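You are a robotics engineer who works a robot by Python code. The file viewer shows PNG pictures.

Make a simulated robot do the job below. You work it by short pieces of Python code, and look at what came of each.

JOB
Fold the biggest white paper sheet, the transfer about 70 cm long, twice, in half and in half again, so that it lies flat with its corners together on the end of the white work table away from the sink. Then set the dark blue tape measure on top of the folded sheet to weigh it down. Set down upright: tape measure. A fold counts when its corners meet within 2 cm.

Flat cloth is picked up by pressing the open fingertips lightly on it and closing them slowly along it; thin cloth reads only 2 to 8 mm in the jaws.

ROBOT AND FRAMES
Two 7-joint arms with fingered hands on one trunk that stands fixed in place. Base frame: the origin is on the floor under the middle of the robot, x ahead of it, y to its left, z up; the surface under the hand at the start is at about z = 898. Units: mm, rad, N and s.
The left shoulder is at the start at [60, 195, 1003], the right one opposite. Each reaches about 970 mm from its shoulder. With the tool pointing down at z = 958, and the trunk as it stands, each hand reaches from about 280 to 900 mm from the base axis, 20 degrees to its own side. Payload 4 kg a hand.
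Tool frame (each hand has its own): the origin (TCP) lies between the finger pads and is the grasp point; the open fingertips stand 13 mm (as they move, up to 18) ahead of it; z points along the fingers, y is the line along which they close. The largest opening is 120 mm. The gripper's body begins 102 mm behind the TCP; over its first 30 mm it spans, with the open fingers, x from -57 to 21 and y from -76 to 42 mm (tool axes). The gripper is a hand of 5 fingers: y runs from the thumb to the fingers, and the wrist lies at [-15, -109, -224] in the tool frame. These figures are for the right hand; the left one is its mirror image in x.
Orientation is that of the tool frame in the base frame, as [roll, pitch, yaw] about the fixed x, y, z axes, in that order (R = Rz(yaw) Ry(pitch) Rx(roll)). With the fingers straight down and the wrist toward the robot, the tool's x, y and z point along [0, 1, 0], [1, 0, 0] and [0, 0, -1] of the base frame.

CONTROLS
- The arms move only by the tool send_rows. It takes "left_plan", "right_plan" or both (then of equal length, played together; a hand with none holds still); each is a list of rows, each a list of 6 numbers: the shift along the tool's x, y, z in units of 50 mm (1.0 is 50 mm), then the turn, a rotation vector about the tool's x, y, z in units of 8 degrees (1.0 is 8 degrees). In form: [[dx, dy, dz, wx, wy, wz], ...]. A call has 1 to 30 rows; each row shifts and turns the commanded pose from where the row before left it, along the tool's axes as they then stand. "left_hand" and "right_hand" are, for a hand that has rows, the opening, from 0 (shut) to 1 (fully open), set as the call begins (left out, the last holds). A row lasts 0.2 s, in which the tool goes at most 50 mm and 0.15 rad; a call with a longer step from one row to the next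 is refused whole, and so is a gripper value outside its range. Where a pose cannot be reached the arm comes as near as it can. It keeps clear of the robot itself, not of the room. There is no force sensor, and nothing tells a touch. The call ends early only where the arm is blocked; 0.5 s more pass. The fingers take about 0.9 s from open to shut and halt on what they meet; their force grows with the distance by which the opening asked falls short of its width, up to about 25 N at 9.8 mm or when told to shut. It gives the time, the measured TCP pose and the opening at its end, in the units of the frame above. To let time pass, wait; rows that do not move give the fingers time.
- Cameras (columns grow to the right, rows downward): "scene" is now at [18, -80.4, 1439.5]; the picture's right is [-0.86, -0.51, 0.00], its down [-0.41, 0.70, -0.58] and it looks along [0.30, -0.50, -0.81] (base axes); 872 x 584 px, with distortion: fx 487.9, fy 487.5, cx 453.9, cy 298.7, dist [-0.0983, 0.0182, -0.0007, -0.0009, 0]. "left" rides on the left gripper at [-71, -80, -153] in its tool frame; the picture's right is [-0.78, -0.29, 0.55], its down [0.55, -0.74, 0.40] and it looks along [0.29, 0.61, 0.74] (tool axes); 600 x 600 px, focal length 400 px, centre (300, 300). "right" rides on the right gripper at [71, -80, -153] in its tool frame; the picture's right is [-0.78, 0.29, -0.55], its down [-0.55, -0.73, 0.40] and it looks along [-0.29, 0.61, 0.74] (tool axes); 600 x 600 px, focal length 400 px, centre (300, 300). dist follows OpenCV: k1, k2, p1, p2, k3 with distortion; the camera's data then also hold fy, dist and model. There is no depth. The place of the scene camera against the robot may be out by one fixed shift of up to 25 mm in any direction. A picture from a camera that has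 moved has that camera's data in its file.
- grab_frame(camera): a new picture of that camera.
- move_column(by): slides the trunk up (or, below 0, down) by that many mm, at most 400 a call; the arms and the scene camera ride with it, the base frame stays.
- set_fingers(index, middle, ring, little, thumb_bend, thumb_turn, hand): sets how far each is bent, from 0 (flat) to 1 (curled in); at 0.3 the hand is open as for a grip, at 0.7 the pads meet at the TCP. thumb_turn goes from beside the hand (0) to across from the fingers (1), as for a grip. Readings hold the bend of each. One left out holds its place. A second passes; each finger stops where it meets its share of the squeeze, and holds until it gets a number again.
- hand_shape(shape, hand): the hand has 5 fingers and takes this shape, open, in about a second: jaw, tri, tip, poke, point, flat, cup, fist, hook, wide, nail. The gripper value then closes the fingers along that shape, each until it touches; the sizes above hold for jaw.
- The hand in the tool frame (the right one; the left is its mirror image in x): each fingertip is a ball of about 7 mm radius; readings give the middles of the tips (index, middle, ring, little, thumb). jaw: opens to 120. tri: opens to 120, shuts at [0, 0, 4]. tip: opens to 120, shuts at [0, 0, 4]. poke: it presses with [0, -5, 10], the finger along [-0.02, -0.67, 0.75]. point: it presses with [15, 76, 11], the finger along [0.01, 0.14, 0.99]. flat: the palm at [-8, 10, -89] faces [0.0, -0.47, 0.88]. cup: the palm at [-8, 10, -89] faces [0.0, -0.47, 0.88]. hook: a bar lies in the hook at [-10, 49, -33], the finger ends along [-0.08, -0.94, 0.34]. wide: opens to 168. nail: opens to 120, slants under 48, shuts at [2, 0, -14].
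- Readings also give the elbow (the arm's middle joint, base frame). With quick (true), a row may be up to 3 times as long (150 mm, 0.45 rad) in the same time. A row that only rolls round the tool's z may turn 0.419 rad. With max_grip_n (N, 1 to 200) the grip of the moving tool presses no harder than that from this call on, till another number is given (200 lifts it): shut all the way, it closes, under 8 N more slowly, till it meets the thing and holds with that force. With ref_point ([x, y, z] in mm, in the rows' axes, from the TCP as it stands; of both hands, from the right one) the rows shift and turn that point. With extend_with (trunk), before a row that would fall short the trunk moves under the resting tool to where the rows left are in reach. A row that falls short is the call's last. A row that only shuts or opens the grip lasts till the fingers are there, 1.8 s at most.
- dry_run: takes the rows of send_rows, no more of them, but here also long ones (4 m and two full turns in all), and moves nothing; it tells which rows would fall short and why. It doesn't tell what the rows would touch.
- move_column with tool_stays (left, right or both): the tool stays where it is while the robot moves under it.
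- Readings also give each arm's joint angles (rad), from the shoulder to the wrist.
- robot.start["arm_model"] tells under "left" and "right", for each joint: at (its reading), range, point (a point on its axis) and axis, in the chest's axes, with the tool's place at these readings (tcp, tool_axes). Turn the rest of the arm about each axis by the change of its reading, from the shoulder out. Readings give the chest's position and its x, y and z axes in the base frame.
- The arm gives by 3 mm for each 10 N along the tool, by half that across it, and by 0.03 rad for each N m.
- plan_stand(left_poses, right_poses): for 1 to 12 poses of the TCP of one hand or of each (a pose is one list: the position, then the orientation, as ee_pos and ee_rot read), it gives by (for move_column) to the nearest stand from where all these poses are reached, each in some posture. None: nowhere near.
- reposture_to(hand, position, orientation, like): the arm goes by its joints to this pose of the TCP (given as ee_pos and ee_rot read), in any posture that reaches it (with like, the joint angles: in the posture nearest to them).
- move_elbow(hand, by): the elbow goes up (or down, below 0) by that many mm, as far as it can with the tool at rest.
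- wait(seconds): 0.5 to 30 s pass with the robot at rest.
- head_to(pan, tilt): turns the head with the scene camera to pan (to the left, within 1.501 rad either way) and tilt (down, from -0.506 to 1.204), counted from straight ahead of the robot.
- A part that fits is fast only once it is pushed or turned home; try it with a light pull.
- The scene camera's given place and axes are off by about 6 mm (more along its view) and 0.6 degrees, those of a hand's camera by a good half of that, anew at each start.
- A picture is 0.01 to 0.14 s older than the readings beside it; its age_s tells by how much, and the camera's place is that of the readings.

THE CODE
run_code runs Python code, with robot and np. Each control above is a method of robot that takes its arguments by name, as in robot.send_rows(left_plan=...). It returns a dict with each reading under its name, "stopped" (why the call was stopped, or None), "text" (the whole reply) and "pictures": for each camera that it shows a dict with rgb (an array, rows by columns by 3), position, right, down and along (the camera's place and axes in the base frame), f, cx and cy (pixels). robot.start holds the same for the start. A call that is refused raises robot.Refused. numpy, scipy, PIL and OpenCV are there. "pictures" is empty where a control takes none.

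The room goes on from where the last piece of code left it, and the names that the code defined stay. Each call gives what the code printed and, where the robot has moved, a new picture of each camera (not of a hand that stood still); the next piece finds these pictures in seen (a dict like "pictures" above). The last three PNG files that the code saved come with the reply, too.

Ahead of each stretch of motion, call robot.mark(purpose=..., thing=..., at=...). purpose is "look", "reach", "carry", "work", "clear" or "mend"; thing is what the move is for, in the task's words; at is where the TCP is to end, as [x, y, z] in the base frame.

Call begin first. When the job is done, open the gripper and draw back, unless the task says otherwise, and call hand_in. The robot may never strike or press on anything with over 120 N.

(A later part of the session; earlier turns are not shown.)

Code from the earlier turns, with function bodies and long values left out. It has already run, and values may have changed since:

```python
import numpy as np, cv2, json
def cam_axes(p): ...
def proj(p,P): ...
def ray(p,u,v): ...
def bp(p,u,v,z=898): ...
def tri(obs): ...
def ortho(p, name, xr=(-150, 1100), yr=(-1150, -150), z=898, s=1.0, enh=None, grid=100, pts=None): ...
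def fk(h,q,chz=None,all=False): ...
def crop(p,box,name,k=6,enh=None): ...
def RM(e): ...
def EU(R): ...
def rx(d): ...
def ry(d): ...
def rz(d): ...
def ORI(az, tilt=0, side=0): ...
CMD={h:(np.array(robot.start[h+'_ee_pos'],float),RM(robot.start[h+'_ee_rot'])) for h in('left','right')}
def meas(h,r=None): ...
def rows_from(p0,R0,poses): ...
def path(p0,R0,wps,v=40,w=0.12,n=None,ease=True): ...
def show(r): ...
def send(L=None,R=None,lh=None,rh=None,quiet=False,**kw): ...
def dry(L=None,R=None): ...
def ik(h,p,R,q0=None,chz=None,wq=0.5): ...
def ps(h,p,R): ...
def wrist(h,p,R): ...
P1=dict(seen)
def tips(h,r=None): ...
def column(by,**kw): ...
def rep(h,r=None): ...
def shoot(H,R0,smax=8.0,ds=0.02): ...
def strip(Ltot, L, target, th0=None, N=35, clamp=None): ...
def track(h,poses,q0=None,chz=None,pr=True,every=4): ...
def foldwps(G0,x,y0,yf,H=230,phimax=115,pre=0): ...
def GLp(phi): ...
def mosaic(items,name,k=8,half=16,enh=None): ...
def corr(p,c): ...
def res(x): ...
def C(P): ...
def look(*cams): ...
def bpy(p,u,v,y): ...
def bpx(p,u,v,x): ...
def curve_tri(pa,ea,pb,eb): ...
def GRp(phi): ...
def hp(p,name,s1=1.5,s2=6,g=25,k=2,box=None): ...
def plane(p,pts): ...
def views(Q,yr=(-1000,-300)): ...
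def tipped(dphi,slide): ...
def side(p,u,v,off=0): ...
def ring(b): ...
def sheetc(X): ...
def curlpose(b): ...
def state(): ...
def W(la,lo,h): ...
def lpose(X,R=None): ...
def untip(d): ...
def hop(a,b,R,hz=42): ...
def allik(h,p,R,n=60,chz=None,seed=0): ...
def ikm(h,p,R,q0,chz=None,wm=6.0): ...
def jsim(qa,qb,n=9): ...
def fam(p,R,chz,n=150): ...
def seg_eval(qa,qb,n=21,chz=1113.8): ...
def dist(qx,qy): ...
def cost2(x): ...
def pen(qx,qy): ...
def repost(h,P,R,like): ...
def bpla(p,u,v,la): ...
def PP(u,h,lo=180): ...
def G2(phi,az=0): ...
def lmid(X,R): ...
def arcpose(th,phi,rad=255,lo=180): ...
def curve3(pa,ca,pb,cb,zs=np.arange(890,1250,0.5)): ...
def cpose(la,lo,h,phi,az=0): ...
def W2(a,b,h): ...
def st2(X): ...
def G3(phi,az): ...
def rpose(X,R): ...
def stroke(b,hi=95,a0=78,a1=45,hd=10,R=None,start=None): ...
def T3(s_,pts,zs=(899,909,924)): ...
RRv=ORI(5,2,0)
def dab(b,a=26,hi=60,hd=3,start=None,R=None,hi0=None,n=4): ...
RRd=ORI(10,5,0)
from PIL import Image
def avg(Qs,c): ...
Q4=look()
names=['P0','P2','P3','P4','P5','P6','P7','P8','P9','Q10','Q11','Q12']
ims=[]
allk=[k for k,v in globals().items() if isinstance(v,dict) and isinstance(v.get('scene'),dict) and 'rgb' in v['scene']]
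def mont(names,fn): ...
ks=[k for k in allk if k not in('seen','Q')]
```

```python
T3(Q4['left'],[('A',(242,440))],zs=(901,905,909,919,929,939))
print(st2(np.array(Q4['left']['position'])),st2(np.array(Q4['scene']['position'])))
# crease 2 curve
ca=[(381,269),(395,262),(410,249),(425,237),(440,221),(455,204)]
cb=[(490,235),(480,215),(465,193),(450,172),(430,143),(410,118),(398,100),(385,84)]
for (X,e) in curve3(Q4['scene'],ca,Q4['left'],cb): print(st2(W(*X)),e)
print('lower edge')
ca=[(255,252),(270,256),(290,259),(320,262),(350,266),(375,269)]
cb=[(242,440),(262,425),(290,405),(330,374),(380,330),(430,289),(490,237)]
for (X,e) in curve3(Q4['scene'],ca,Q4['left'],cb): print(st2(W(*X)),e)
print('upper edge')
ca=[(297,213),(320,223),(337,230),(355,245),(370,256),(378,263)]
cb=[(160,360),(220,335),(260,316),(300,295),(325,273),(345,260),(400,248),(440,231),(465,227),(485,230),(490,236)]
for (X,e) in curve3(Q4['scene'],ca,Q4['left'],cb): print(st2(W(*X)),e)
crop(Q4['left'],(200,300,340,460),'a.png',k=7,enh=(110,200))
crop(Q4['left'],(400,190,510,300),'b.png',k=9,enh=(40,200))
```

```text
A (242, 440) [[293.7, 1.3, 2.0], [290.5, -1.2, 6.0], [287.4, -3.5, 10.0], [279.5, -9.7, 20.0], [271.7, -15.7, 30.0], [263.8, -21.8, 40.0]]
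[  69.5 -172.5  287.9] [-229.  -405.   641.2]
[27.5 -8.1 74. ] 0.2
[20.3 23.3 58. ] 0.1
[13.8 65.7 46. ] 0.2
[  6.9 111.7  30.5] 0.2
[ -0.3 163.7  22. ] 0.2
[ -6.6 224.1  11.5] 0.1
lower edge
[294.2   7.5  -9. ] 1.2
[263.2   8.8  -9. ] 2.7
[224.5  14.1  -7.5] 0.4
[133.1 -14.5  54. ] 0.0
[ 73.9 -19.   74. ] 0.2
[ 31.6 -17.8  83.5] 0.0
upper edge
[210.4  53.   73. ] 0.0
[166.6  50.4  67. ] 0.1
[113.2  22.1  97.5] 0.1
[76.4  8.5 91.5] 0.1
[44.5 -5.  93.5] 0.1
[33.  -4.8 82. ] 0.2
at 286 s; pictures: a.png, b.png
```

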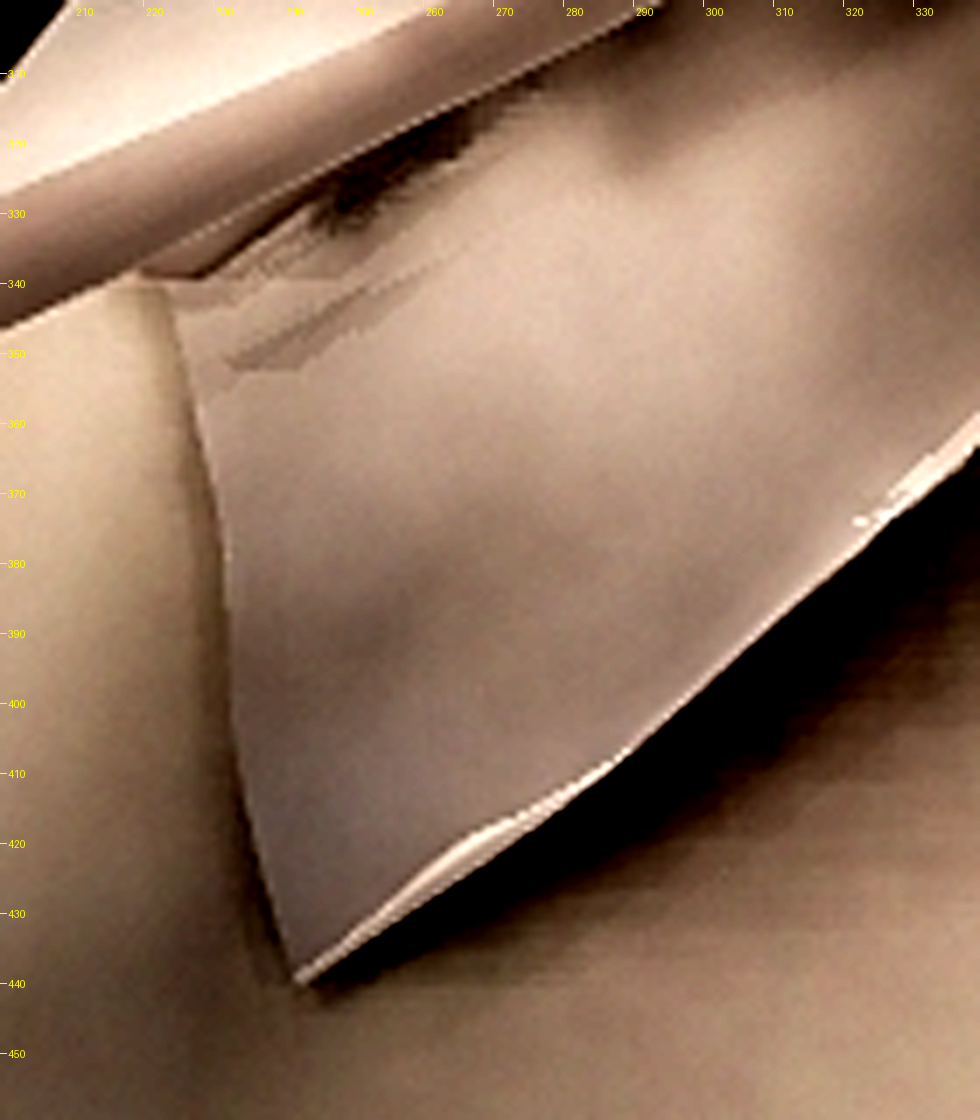

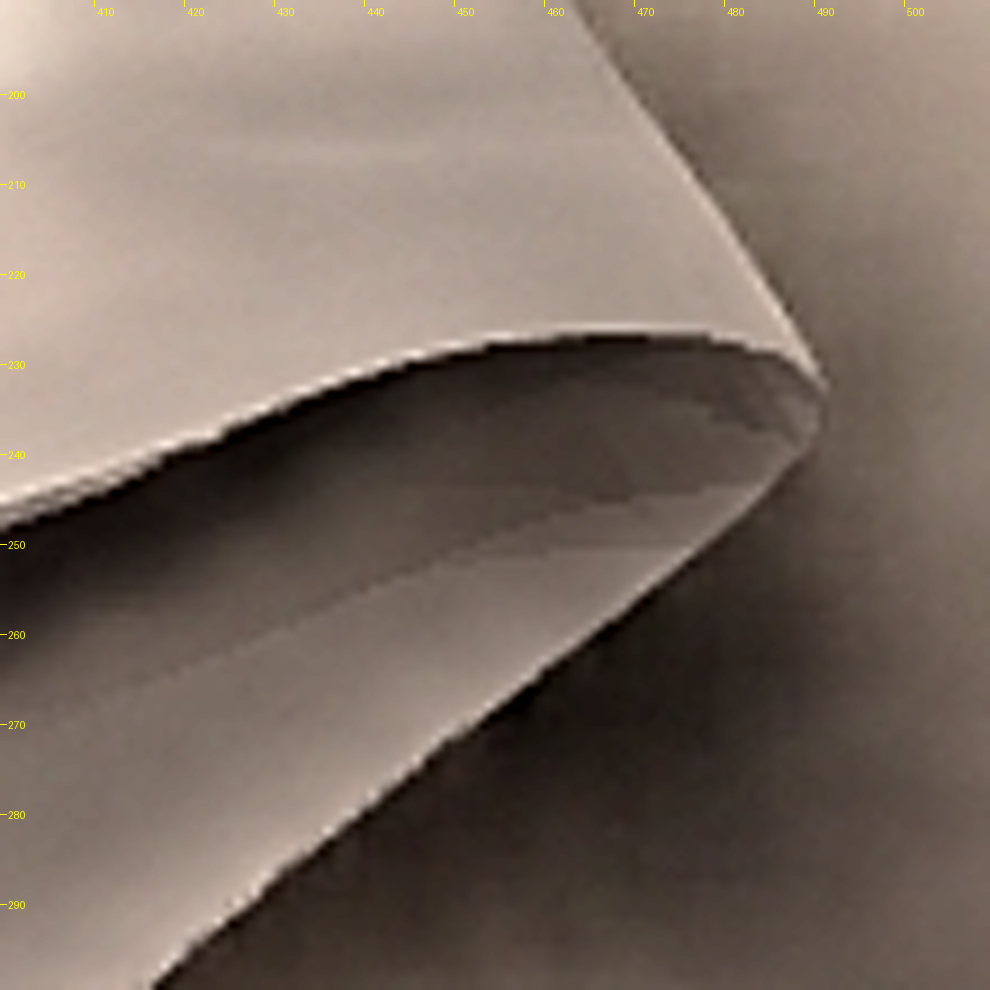

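```python
def mont2(names,fn,cam='scene',box=(230,70,530,330),k=1.75,cols=3,enh=(60,225)):
    ims=[]
    for n_ in names:
        D_=globals()[n_]
        if cam not in D_: continue
        im=D_[cam]['rgb'][box[1]:box[3],box[0]:box[2]]
        im=cv2.resize(im,None,fx=k,fy=k,interpolation=cv2.INTER_CUBIC)
        im=np.clip((im.astype(float)-enh[0])*255/(enh[1]-enh[0]),0,255).astype(np.uint8).copy()
        cv2.putText(im,n_,(5,20),0,0.7,(255,255,0),2); ims.append(im)
    while len(ims)%cols: ims.append(np.zeros_like(ims[0]))
    Image.fromarray(np.vstack([np.hstack(ims[i:i+cols]) for i in range(0,len(ims),cols)])).save(fn)
mont2(['QC','QD','QE','QF','QG','QH','QI','QJ','QK'],'a.png')
mont2(['QL','QM','QN','QO','QP','QQ','QR','QS','QT'],'b.png')
mont2(['QU','QV','QW','QX','QY','QZ','Q1','Q2','Q3'],'c.png')
```

```text
at 286 s; pictures: a.png, b.png, c.png
```

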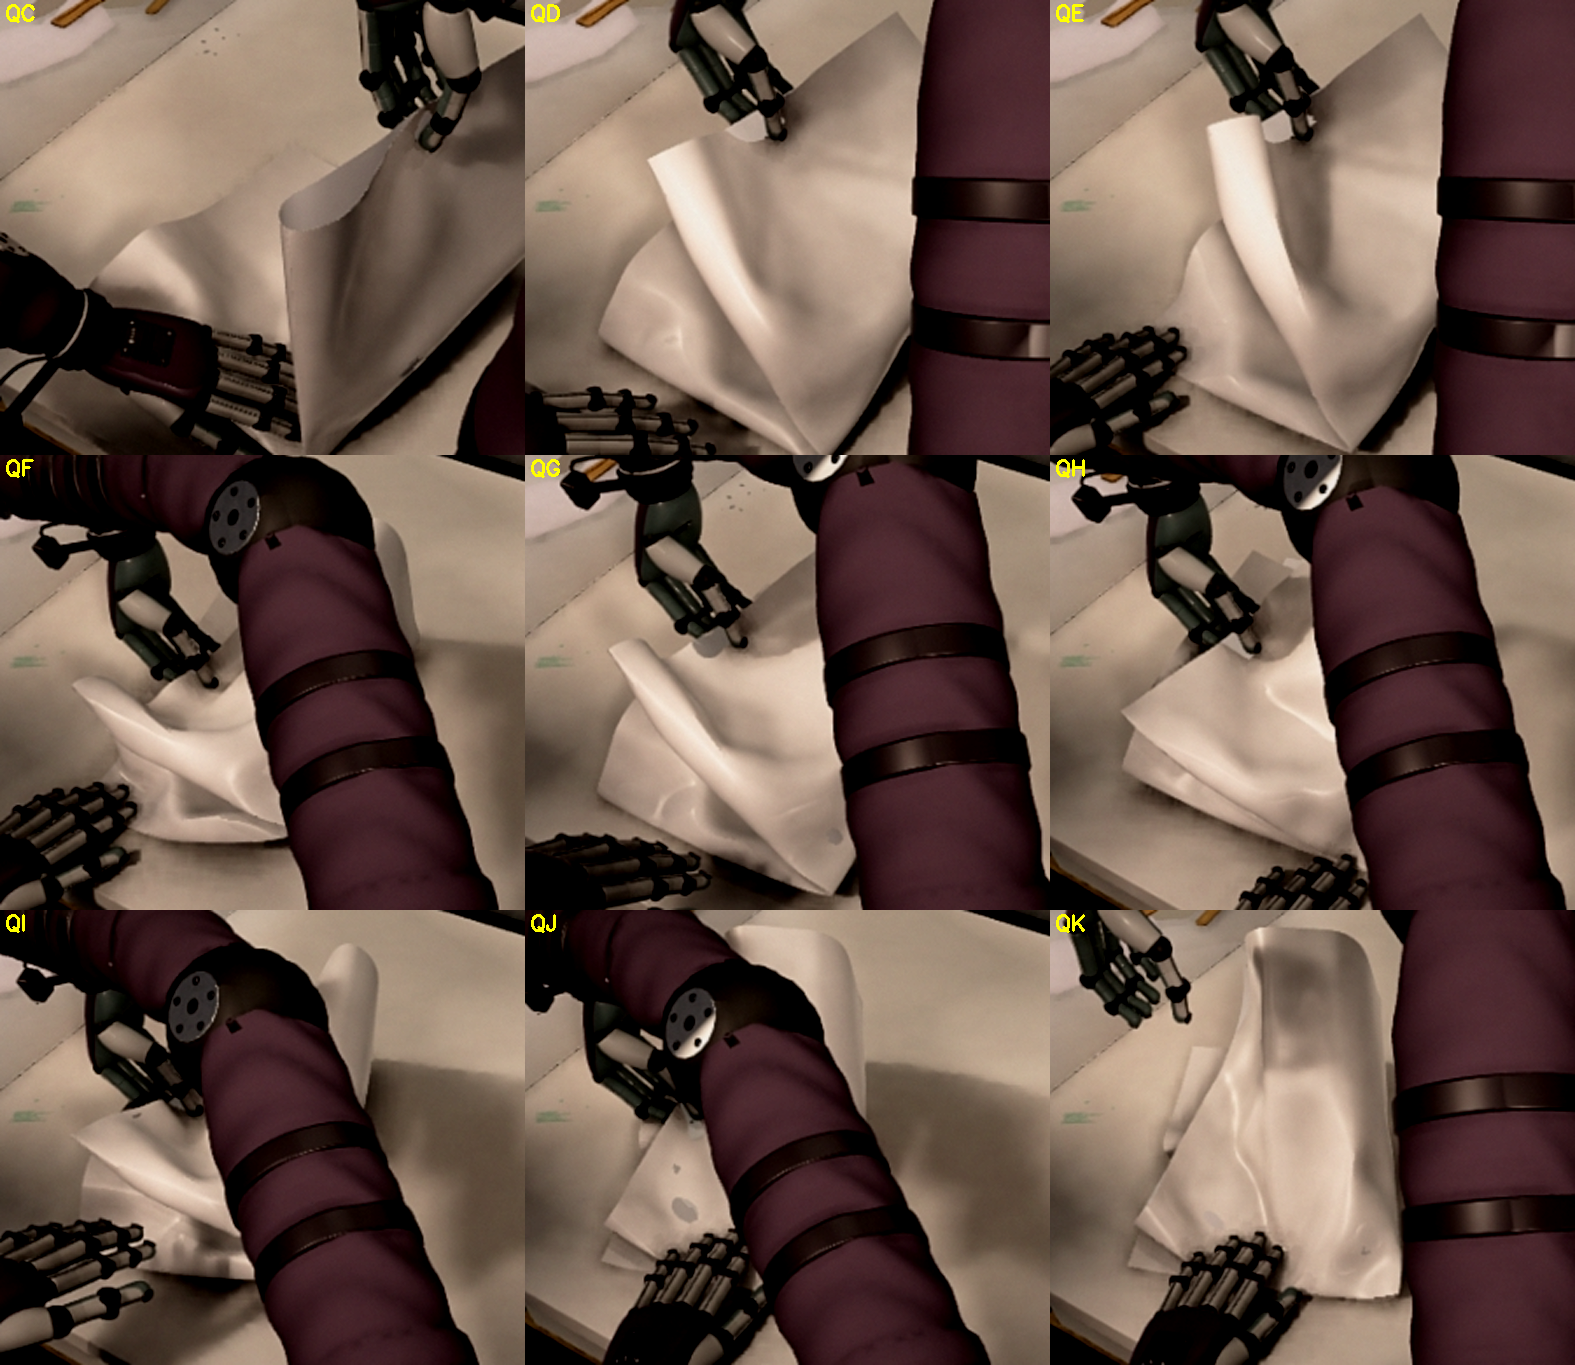

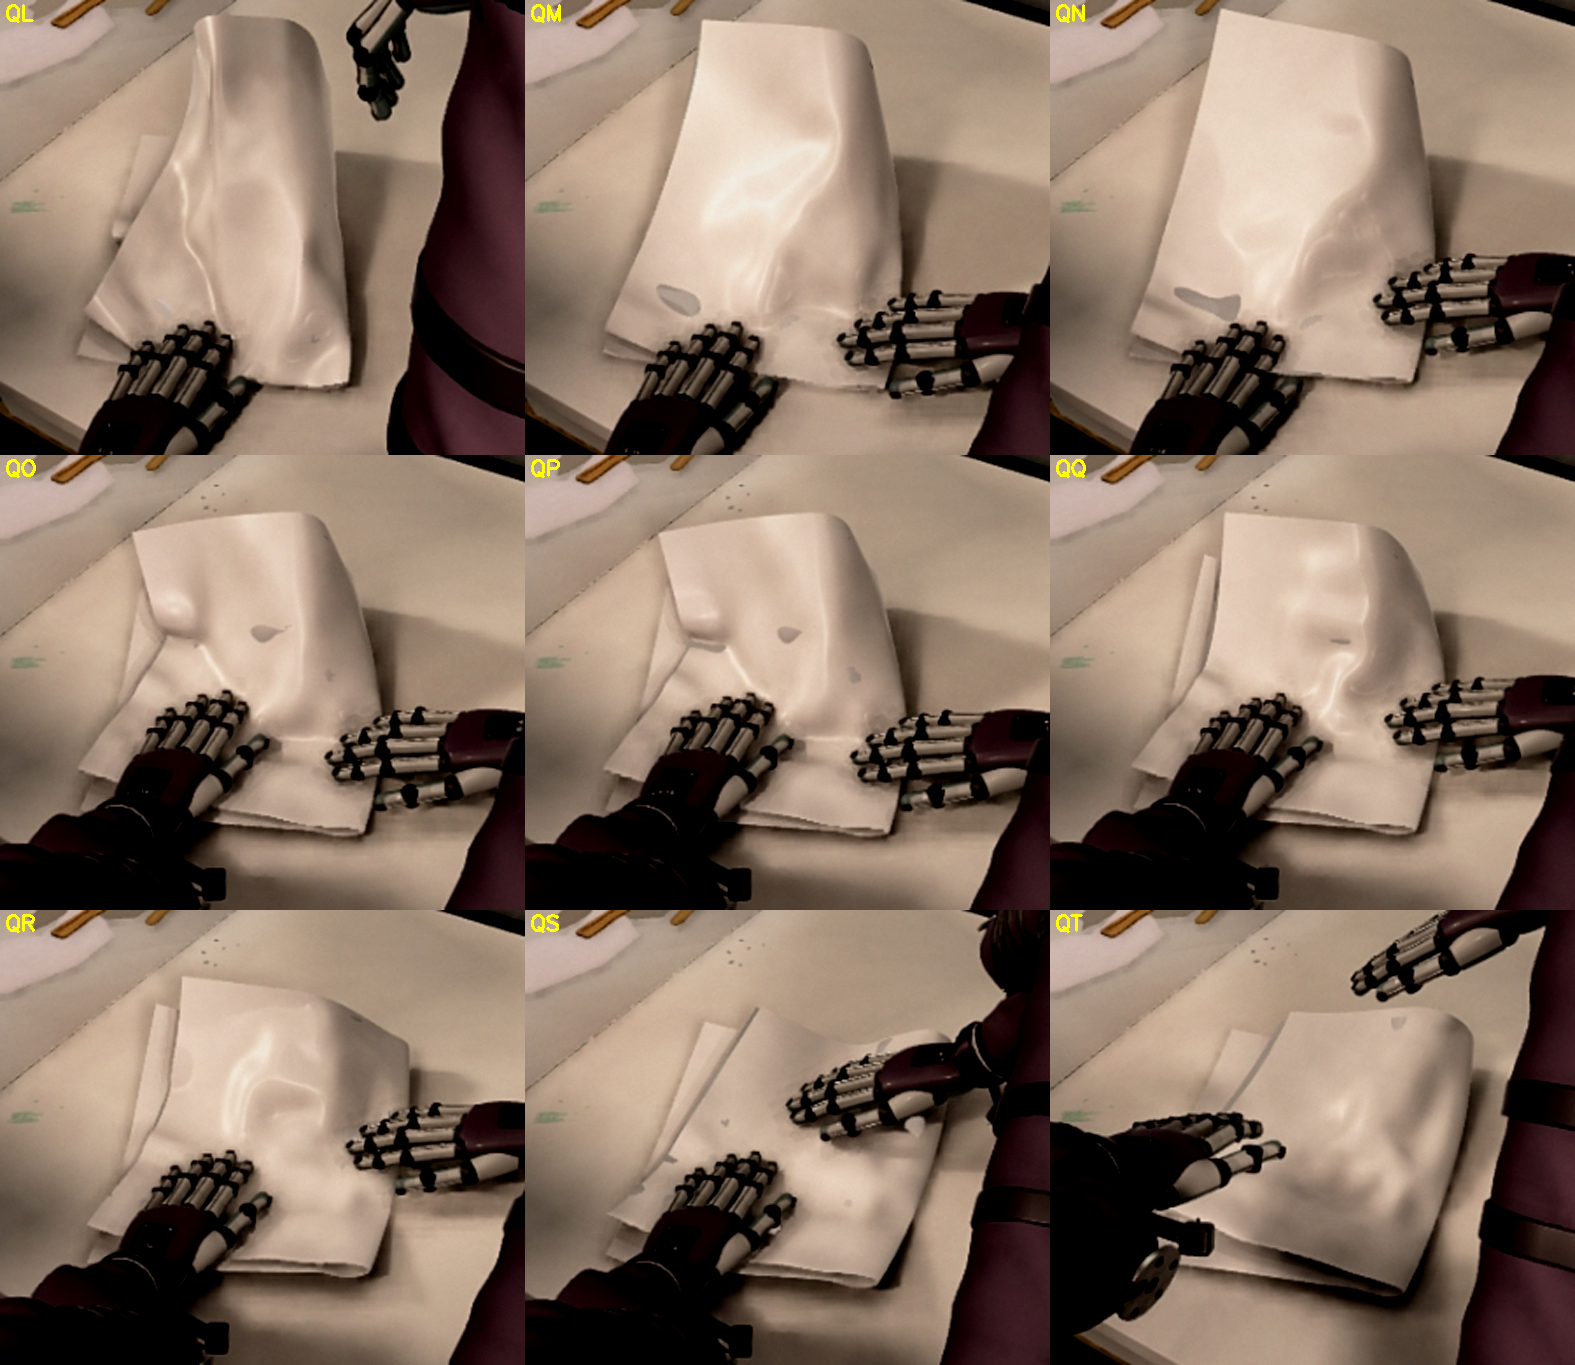

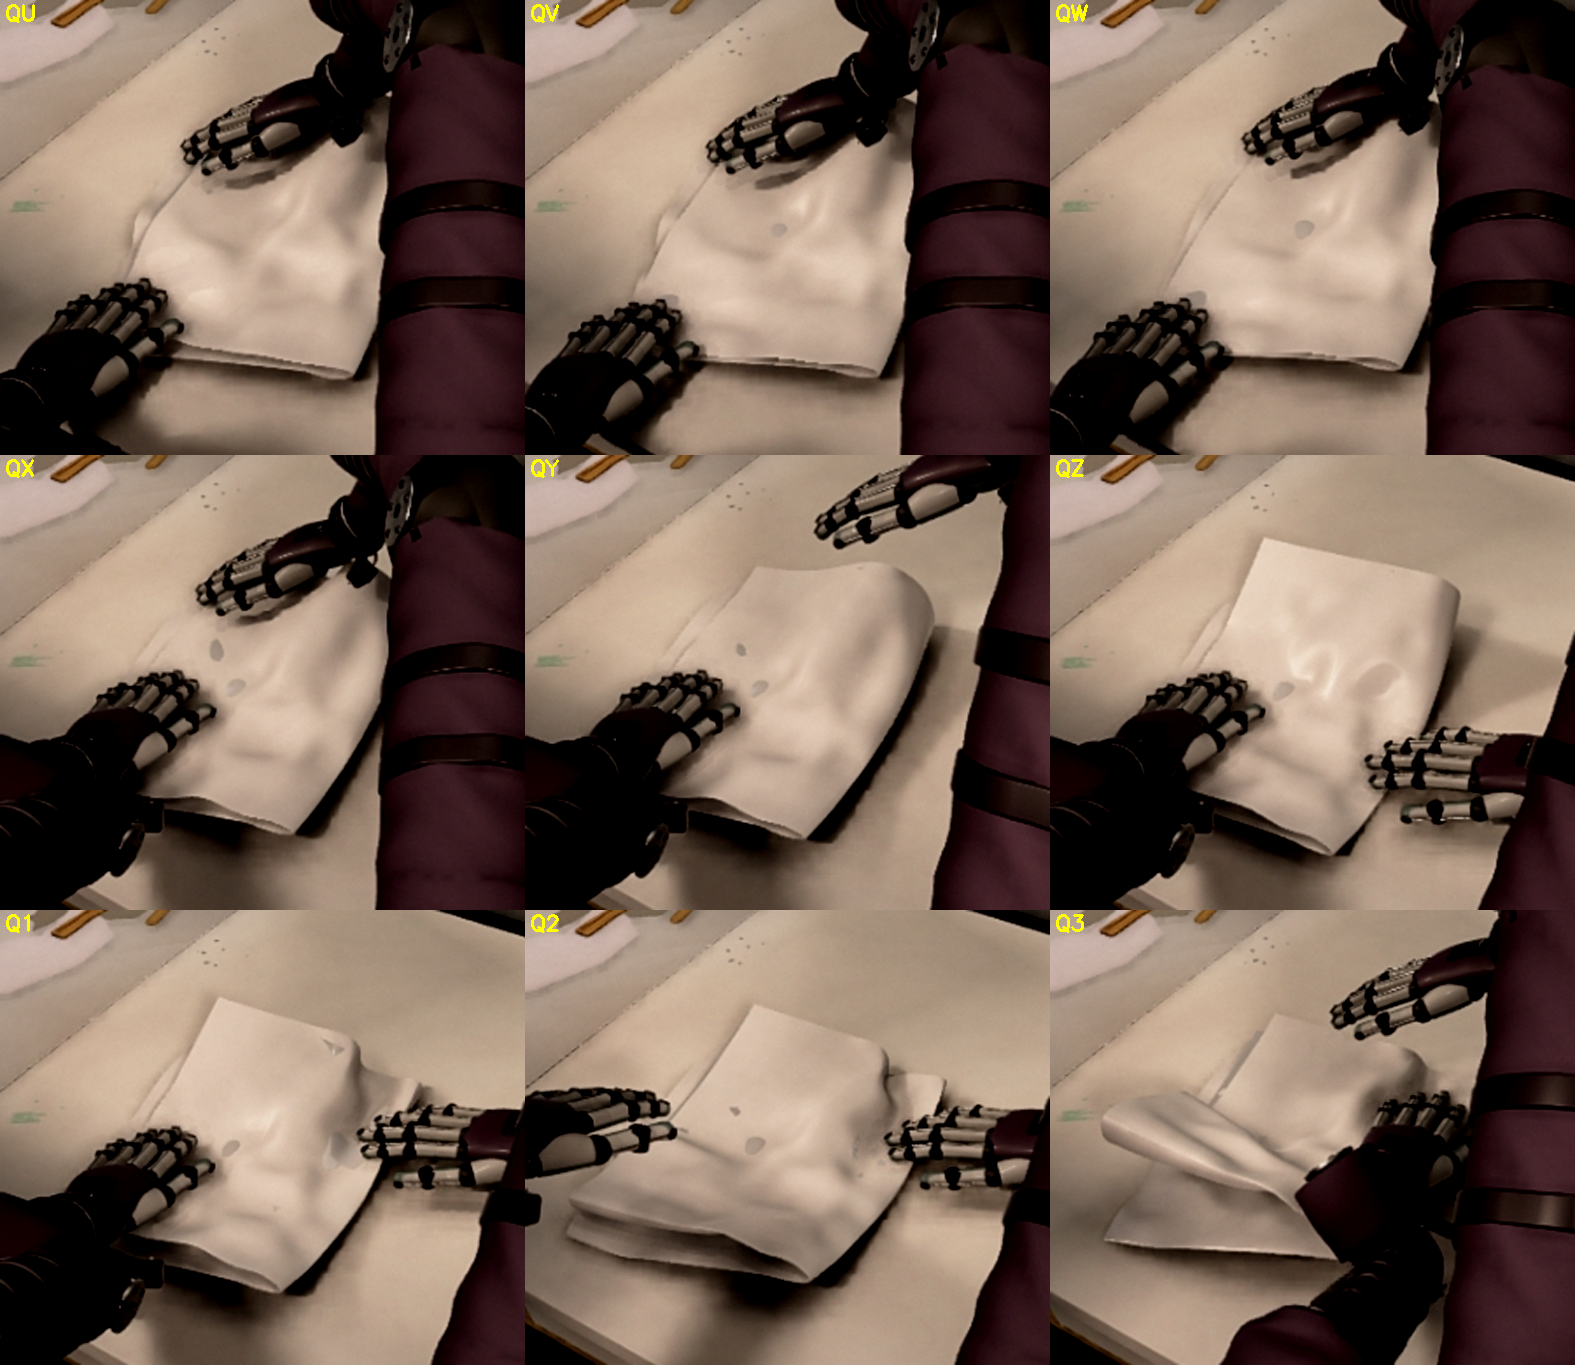

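```python
RLe=ORI(-78,10)
Pe=lpose(W2(215,32,9),RLe)
robot.mark(purpose='work',thing='white paper sheet: smooth the near part of the top flap down',at=[float(v) for v in Pe[0]])
p0,R0=CMD['left']
a1=path(p0,R0,[lpose(W2(205,88,135),RLe),lpose(W2(215,92,95),RLe)],v=30)
a2=path(*a1[-1],[lpose(W2(215,75,62),RLe),lpose(W2(215,58,35),RLe)],n=5)
print(dry(L=a1+a2))
r=send(L=a1+a2,quiet=True)
Q5=look()
crop(Q5['scene'],(235,90,465,320),'a.png',k=5,enh=(90,225))
rep('right'); rep('left')
```

```text
every row is in reach
left fingertips at the last pose, as now bent (base frame): [[518.0, -444.0, 936.0], [543.0, -451.0, 932.0], [563.0, -436.0, 936.0], [579.0, -405.0, 946.0], [475.0, -407.0, 956.0]]
right [ 438.5 -708.   873.5] err [-0.4 -0.6  0.5] w 0.3 tipz [910.1 905.6 909.5 920.9 932.8] tool [[11.8, 117.2, -26.0], [-12.3, 129.1, -20.4], [45.2, 76.1, -52.7]]
left [ 507.1 -333.2  889.8] err [0.3 0.4 2.2] w 0.0 tipz [935.8 932.9 935.6 945.4 955. ] tool [[-11.9, 116.4, -25.6], [9.6, 129.3, -20.3], [-45.9, 75.7, -52.4]]
at 289 s; pictures: scene, left, a.png
```

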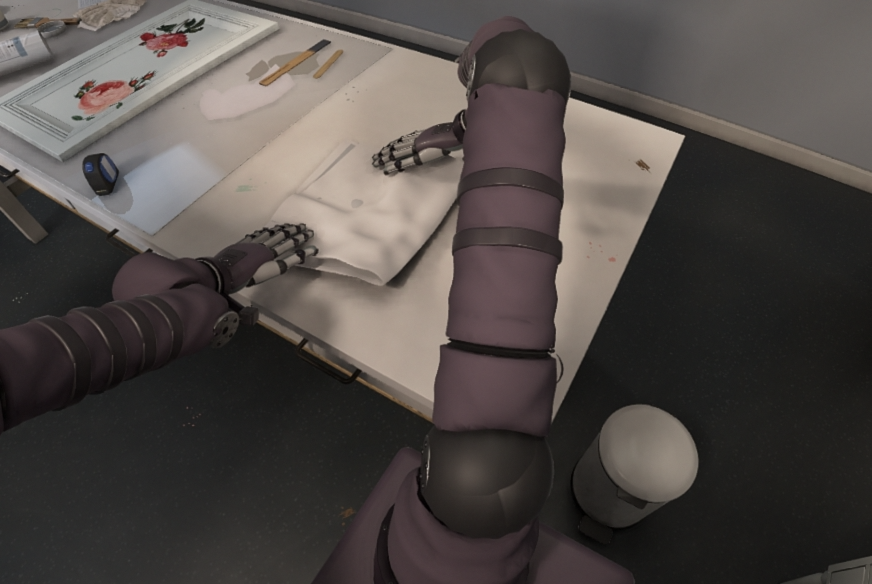

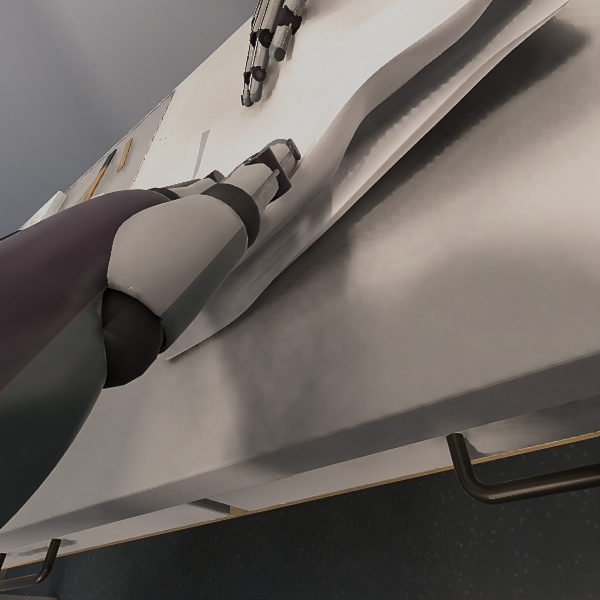

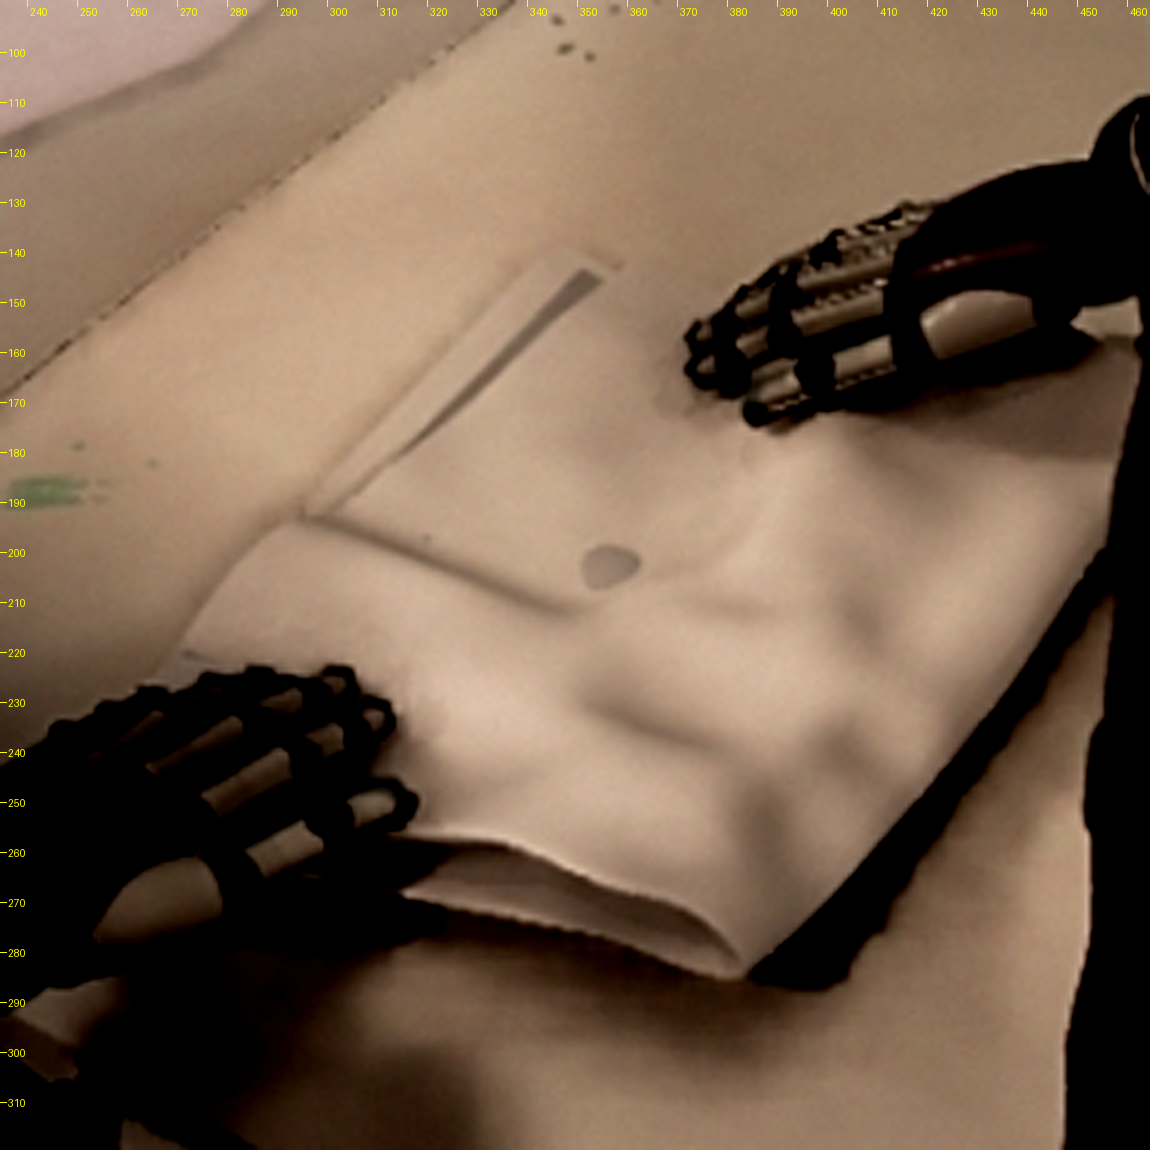

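```python
p0,R0=CMD['left']
a2=path(p0,R0,[lpose(W2(215,50,14),RLe),lpose(W2(215,28,8),RLe)],n=6)
r=send(L=a2,quiet=True)
Q6=look()
crop(Q6['scene'],(235,90,465,320),'a.png',k=5,enh=(90,225))
crop(Q6['right'],(0,0,600,600),'b.png',k=2,enh=(60,225))
rep('right'); rep('left')
```

```text
right [ 439.2 -707.4  873.2] err [0.3 0.  0.2] w 0.3 tipz [910.  905.6 909.4 920.7 932.7] tool [[11.8, 117.2, -26.0], [-10.9, 127.9, -20.5], [45.2, 76.1, -52.7]]
left [ 501.  -305.6  866.9] err [-0.5 -1.5  6.3] w 114.2 tipz [914.5 910.9 913.4 923.9 933.1] tool [[-12.2, 116.1, -25.9], [11.0, 129.1, -19.6], [-47.2, 76.0, -52.8]]
at 291 s; pictures: scene, left, a.png, b.png
```

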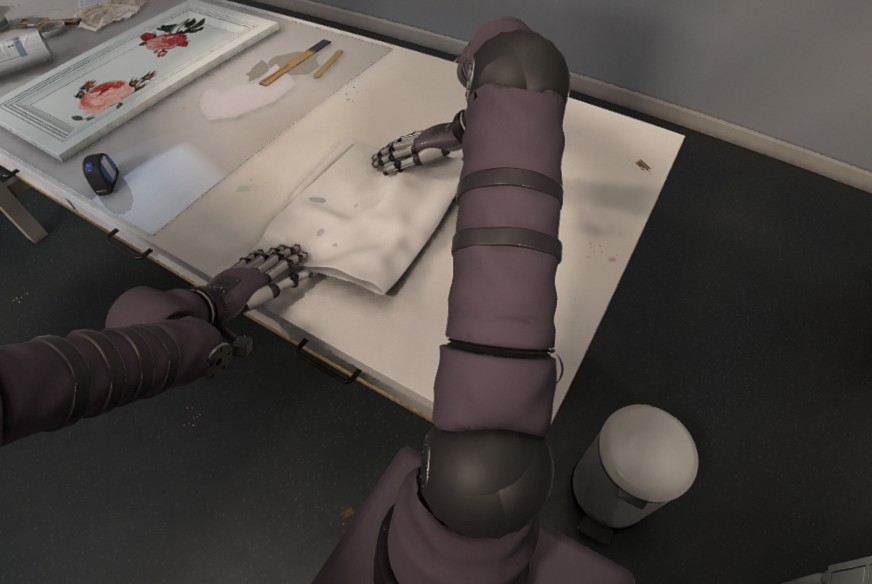

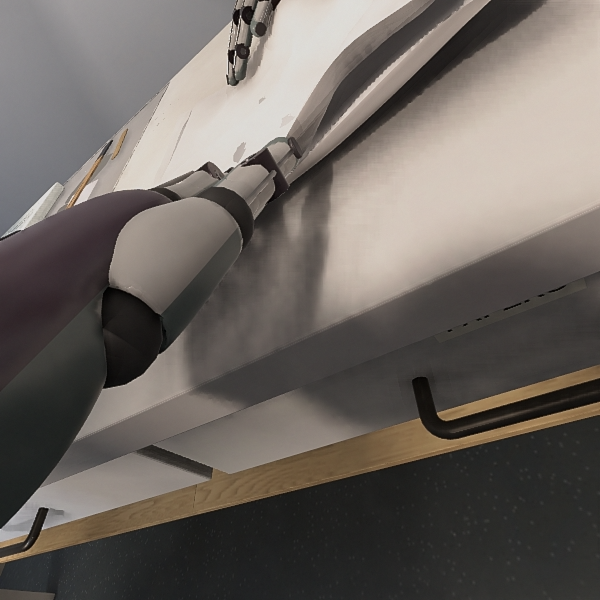

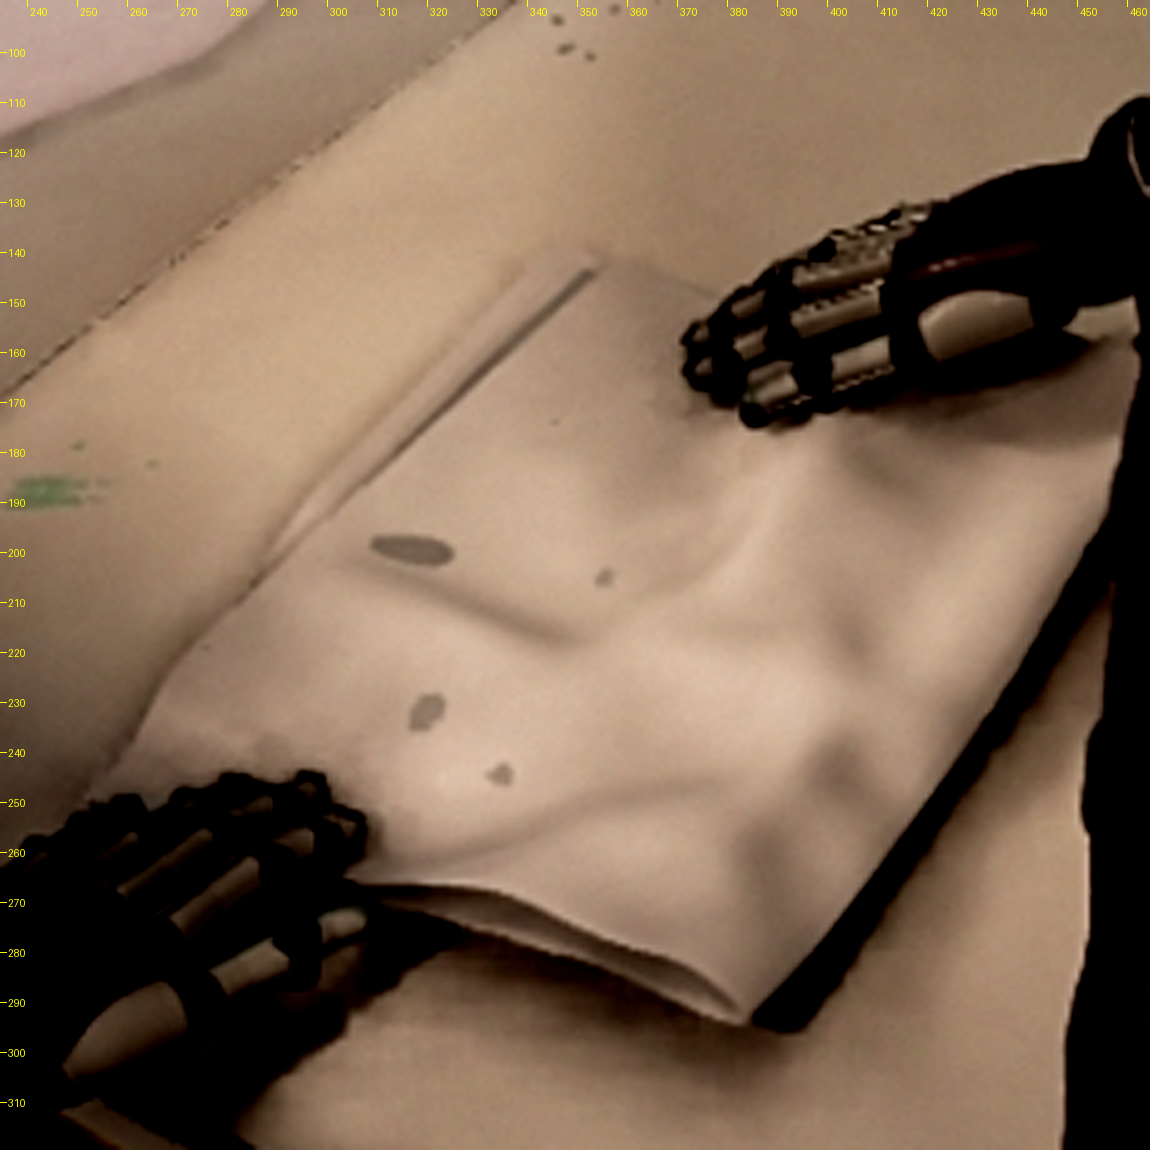

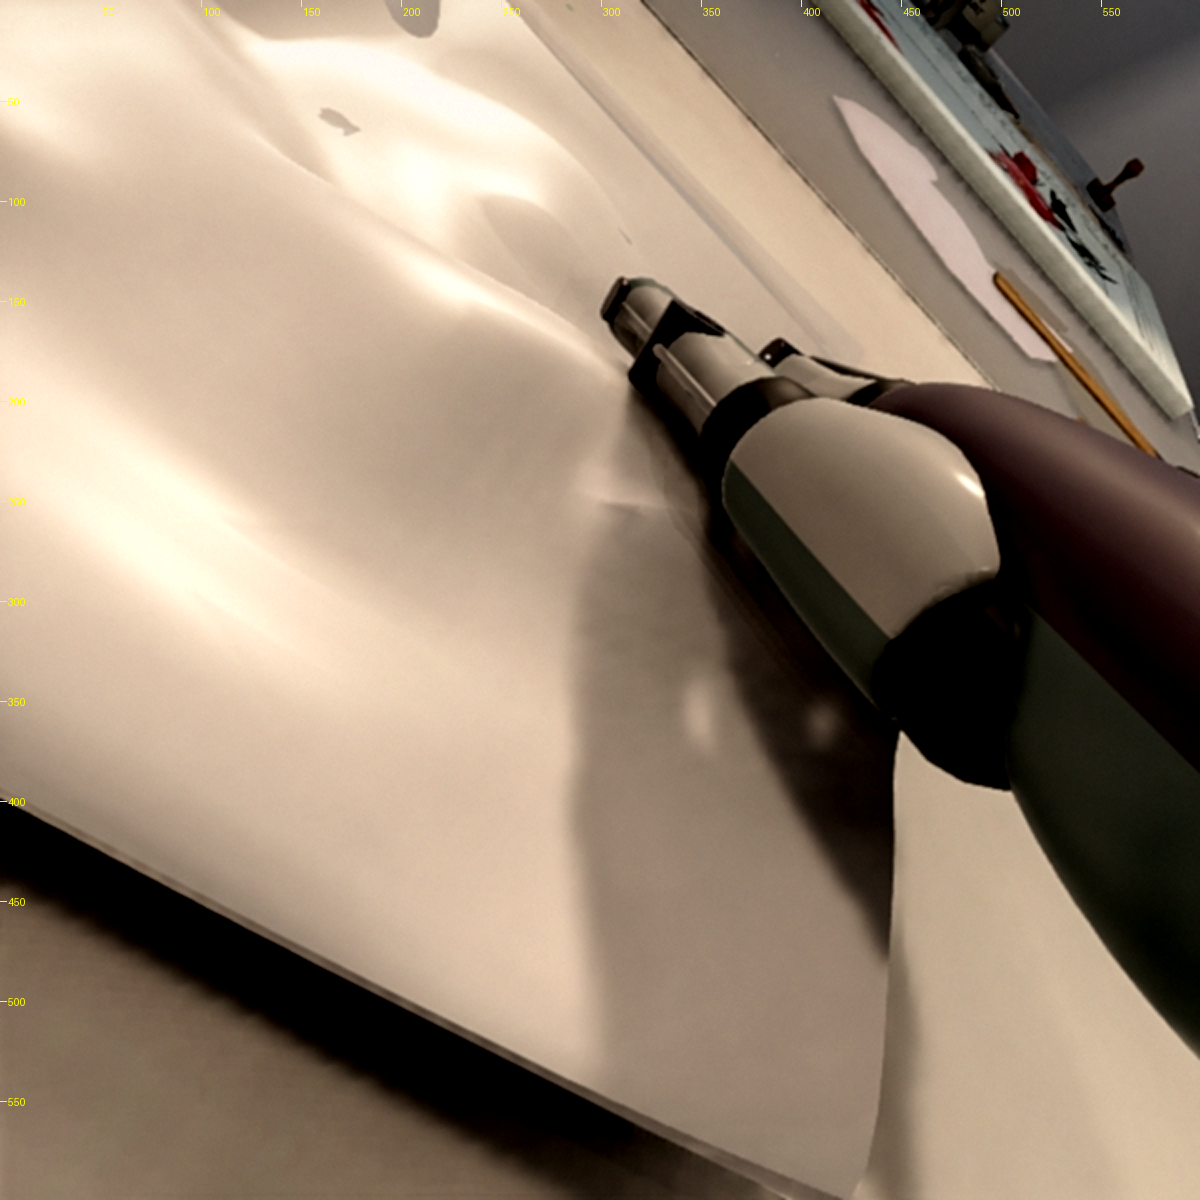

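```python
def lookavg(n=4):
    Qs=[look() for i in range(n)]
    return {c:avg(Qs,c) for c in Qs[0]}
Q6=lookavg()
crop(Q6['scene'],(300,115,400,195),'a.png',k=11,enh=(150,205))
crop(Q6['right'],(250,0,460,210),'b.png',k=5,enh=(150,220))
crop(Q6['left'],(100,0,520,260),'c.png',k=3,enh=(60,235))
ca=[(384,294),(400,275),(415,255),(430,234),(445,211),(455,195)]
cb=[(0,398),(100,446),(200,494),(300,541),(420,598)]
for (X,e) in curve3(Q6['scene'],ca[3:],Q6['right'],cb): print(st2(W(*X)),e)
T3(Q6['scene'],[('K',(383,294)),('D',(343,138)),('T2',(352,143)),('C',(356,142))],zs=(902,909,919,929))
```

```text
[ 16.8 155.9  -9. ] 208.1
[  5.9 204.6   8. ] 12.7
[  3.9 253.2   6.5] 0.1
K (383, 294) [[34.8, -4.3, 3.0], [31.9, -8.7, 10.0], [27.8, -14.9, 20.0], [23.7, -21.2, 30.0]]
D (343, 138) [[292.1, 343.2, 3.0], [286.5, 335.0, 10.0], [278.3, 323.3, 20.0], [270.1, 311.6, 30.0]]
T2 (352, 143) [[265.6, 334.0, 3.0], [260.2, 325.9, 10.0], [252.4, 314.3, 20.0], [244.8, 302.8, 30.0]]
C (356, 142) [[259.1, 340.0, 3.0], [253.8, 331.8, 10.0], [246.2, 320.1, 20.0], [238.6, 308.5, 30.0]]
at 291 s; pictures: a.png, b.png, c.png
```

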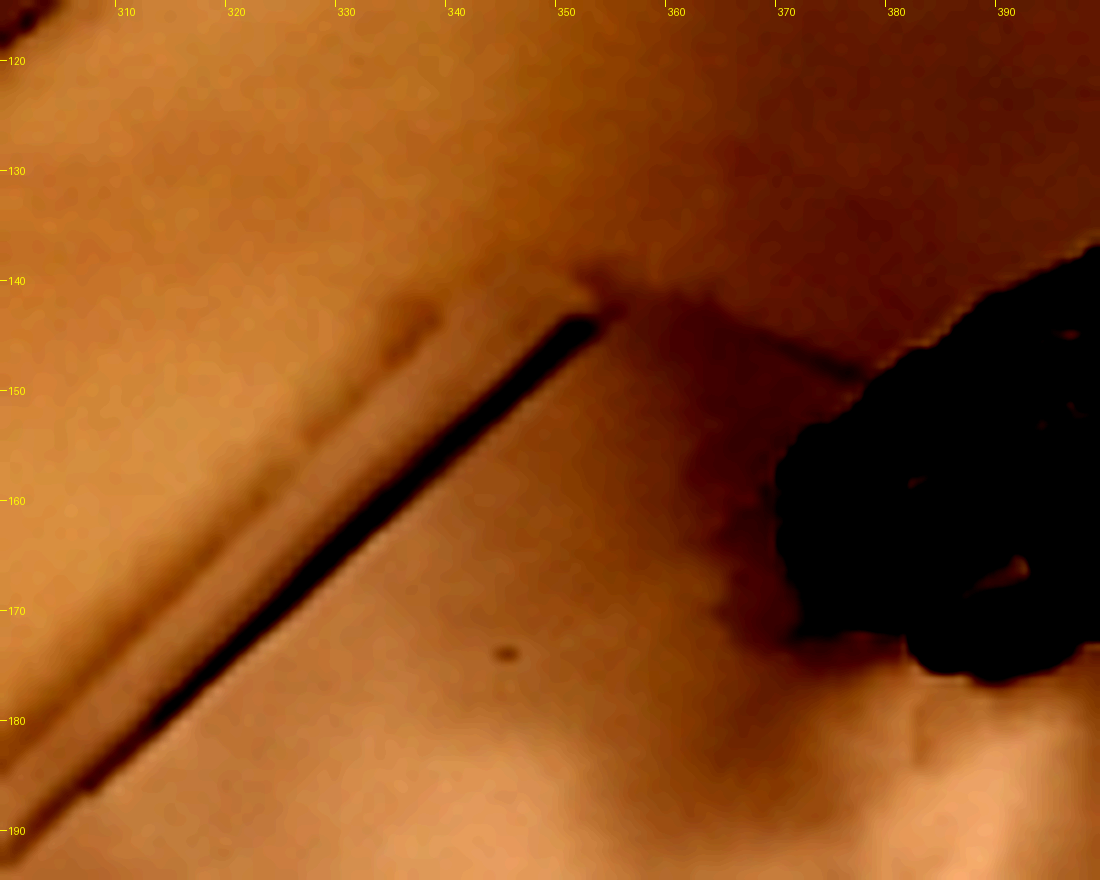

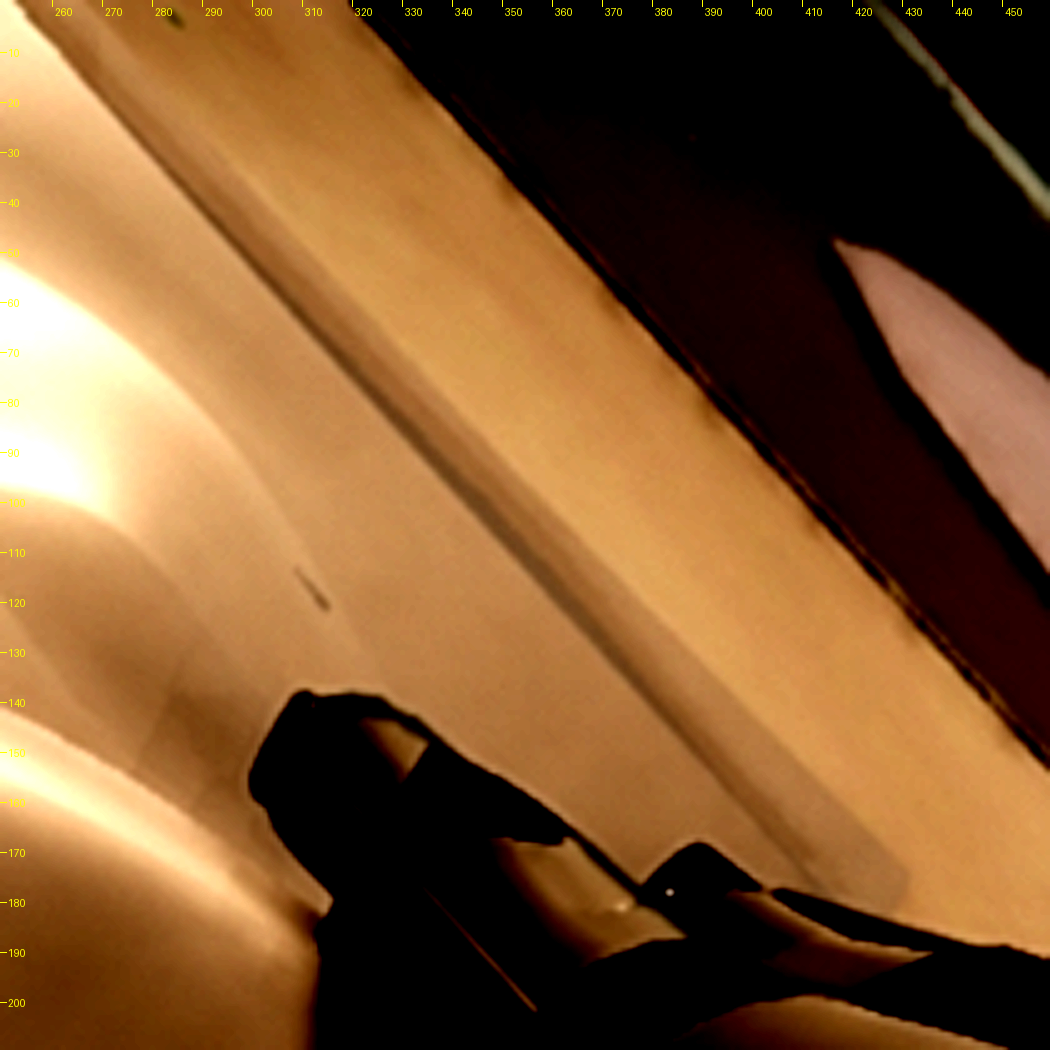

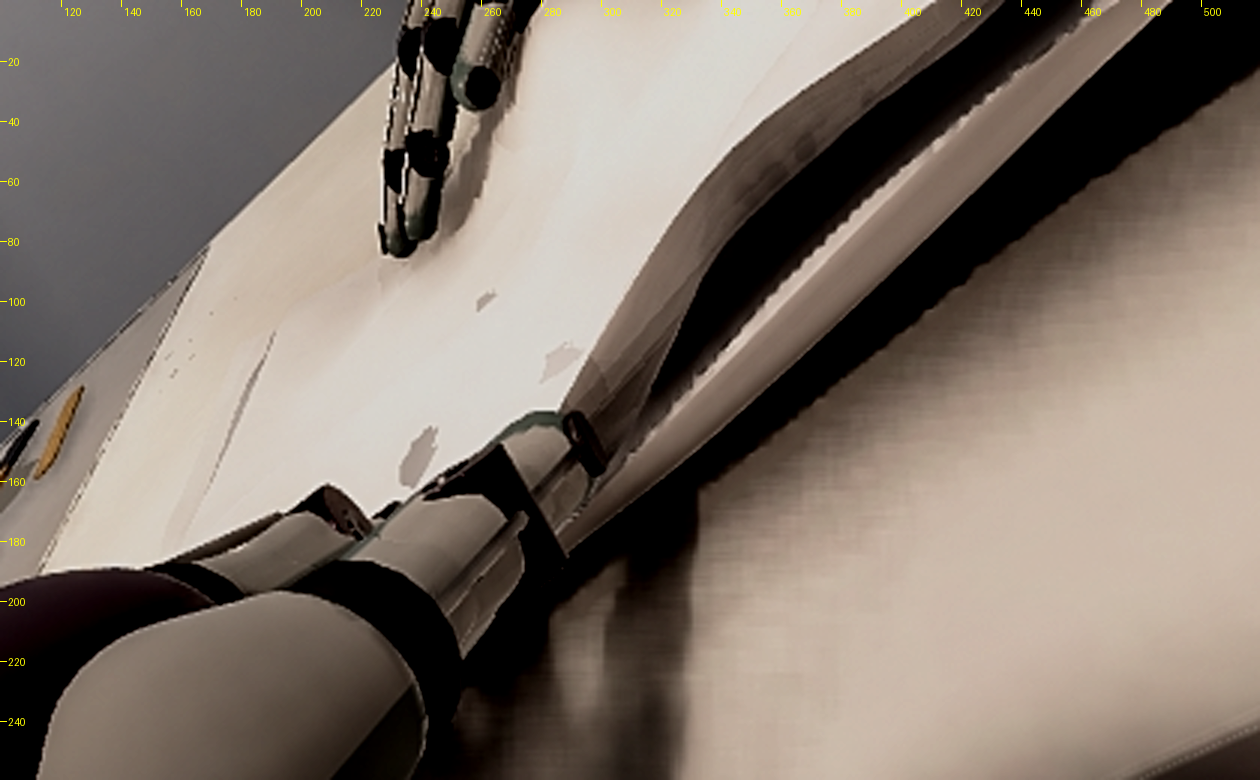

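```python
Pr_=rpose(W2(175,315,125),RRv)
robot.mark(purpose='reach',thing='white paper sheet: far open corner',at=[float(v) for v in Pr_[0]])
p0,R0=CMD['right']
up=path(p0,R0,[rpose(W2(193,304,40),RRd),Pr_],v=30)
r=send(R=up,quiet=True)
Q7=lookavg()
crop(Q7['scene'],(235,90,465,320),'a.png',k=5,enh=(90,225))
crop(Q7['right'],(0,0,600,600),'b.png',k=2,enh=(60,225))
rep('right'); rep('left')
```

```text
right [ 418.8 -713.3  998.2] err [-0.6 -0.5 -0.5] w 0.3 tipz [1028.3 1021.8 1027.7 1040.6 1053.4] tool [[11.8, 117.2, -26.0], [-10.2, 128.4, -19.0], [45.2, 76.1, -52.7]]
left [ 501.7 -302.6  863.6] err [0.2 1.5 3. ] w 0.2 tipz [911.  905.7 910.  919.9 929.4] tool [[-12.5, 117.7, -26.3], [11.4, 128.1, -18.9], [-47.2, 76.0, -52.8]]
at 294 s; pictures: scene, right, left, a.png, b.png
```

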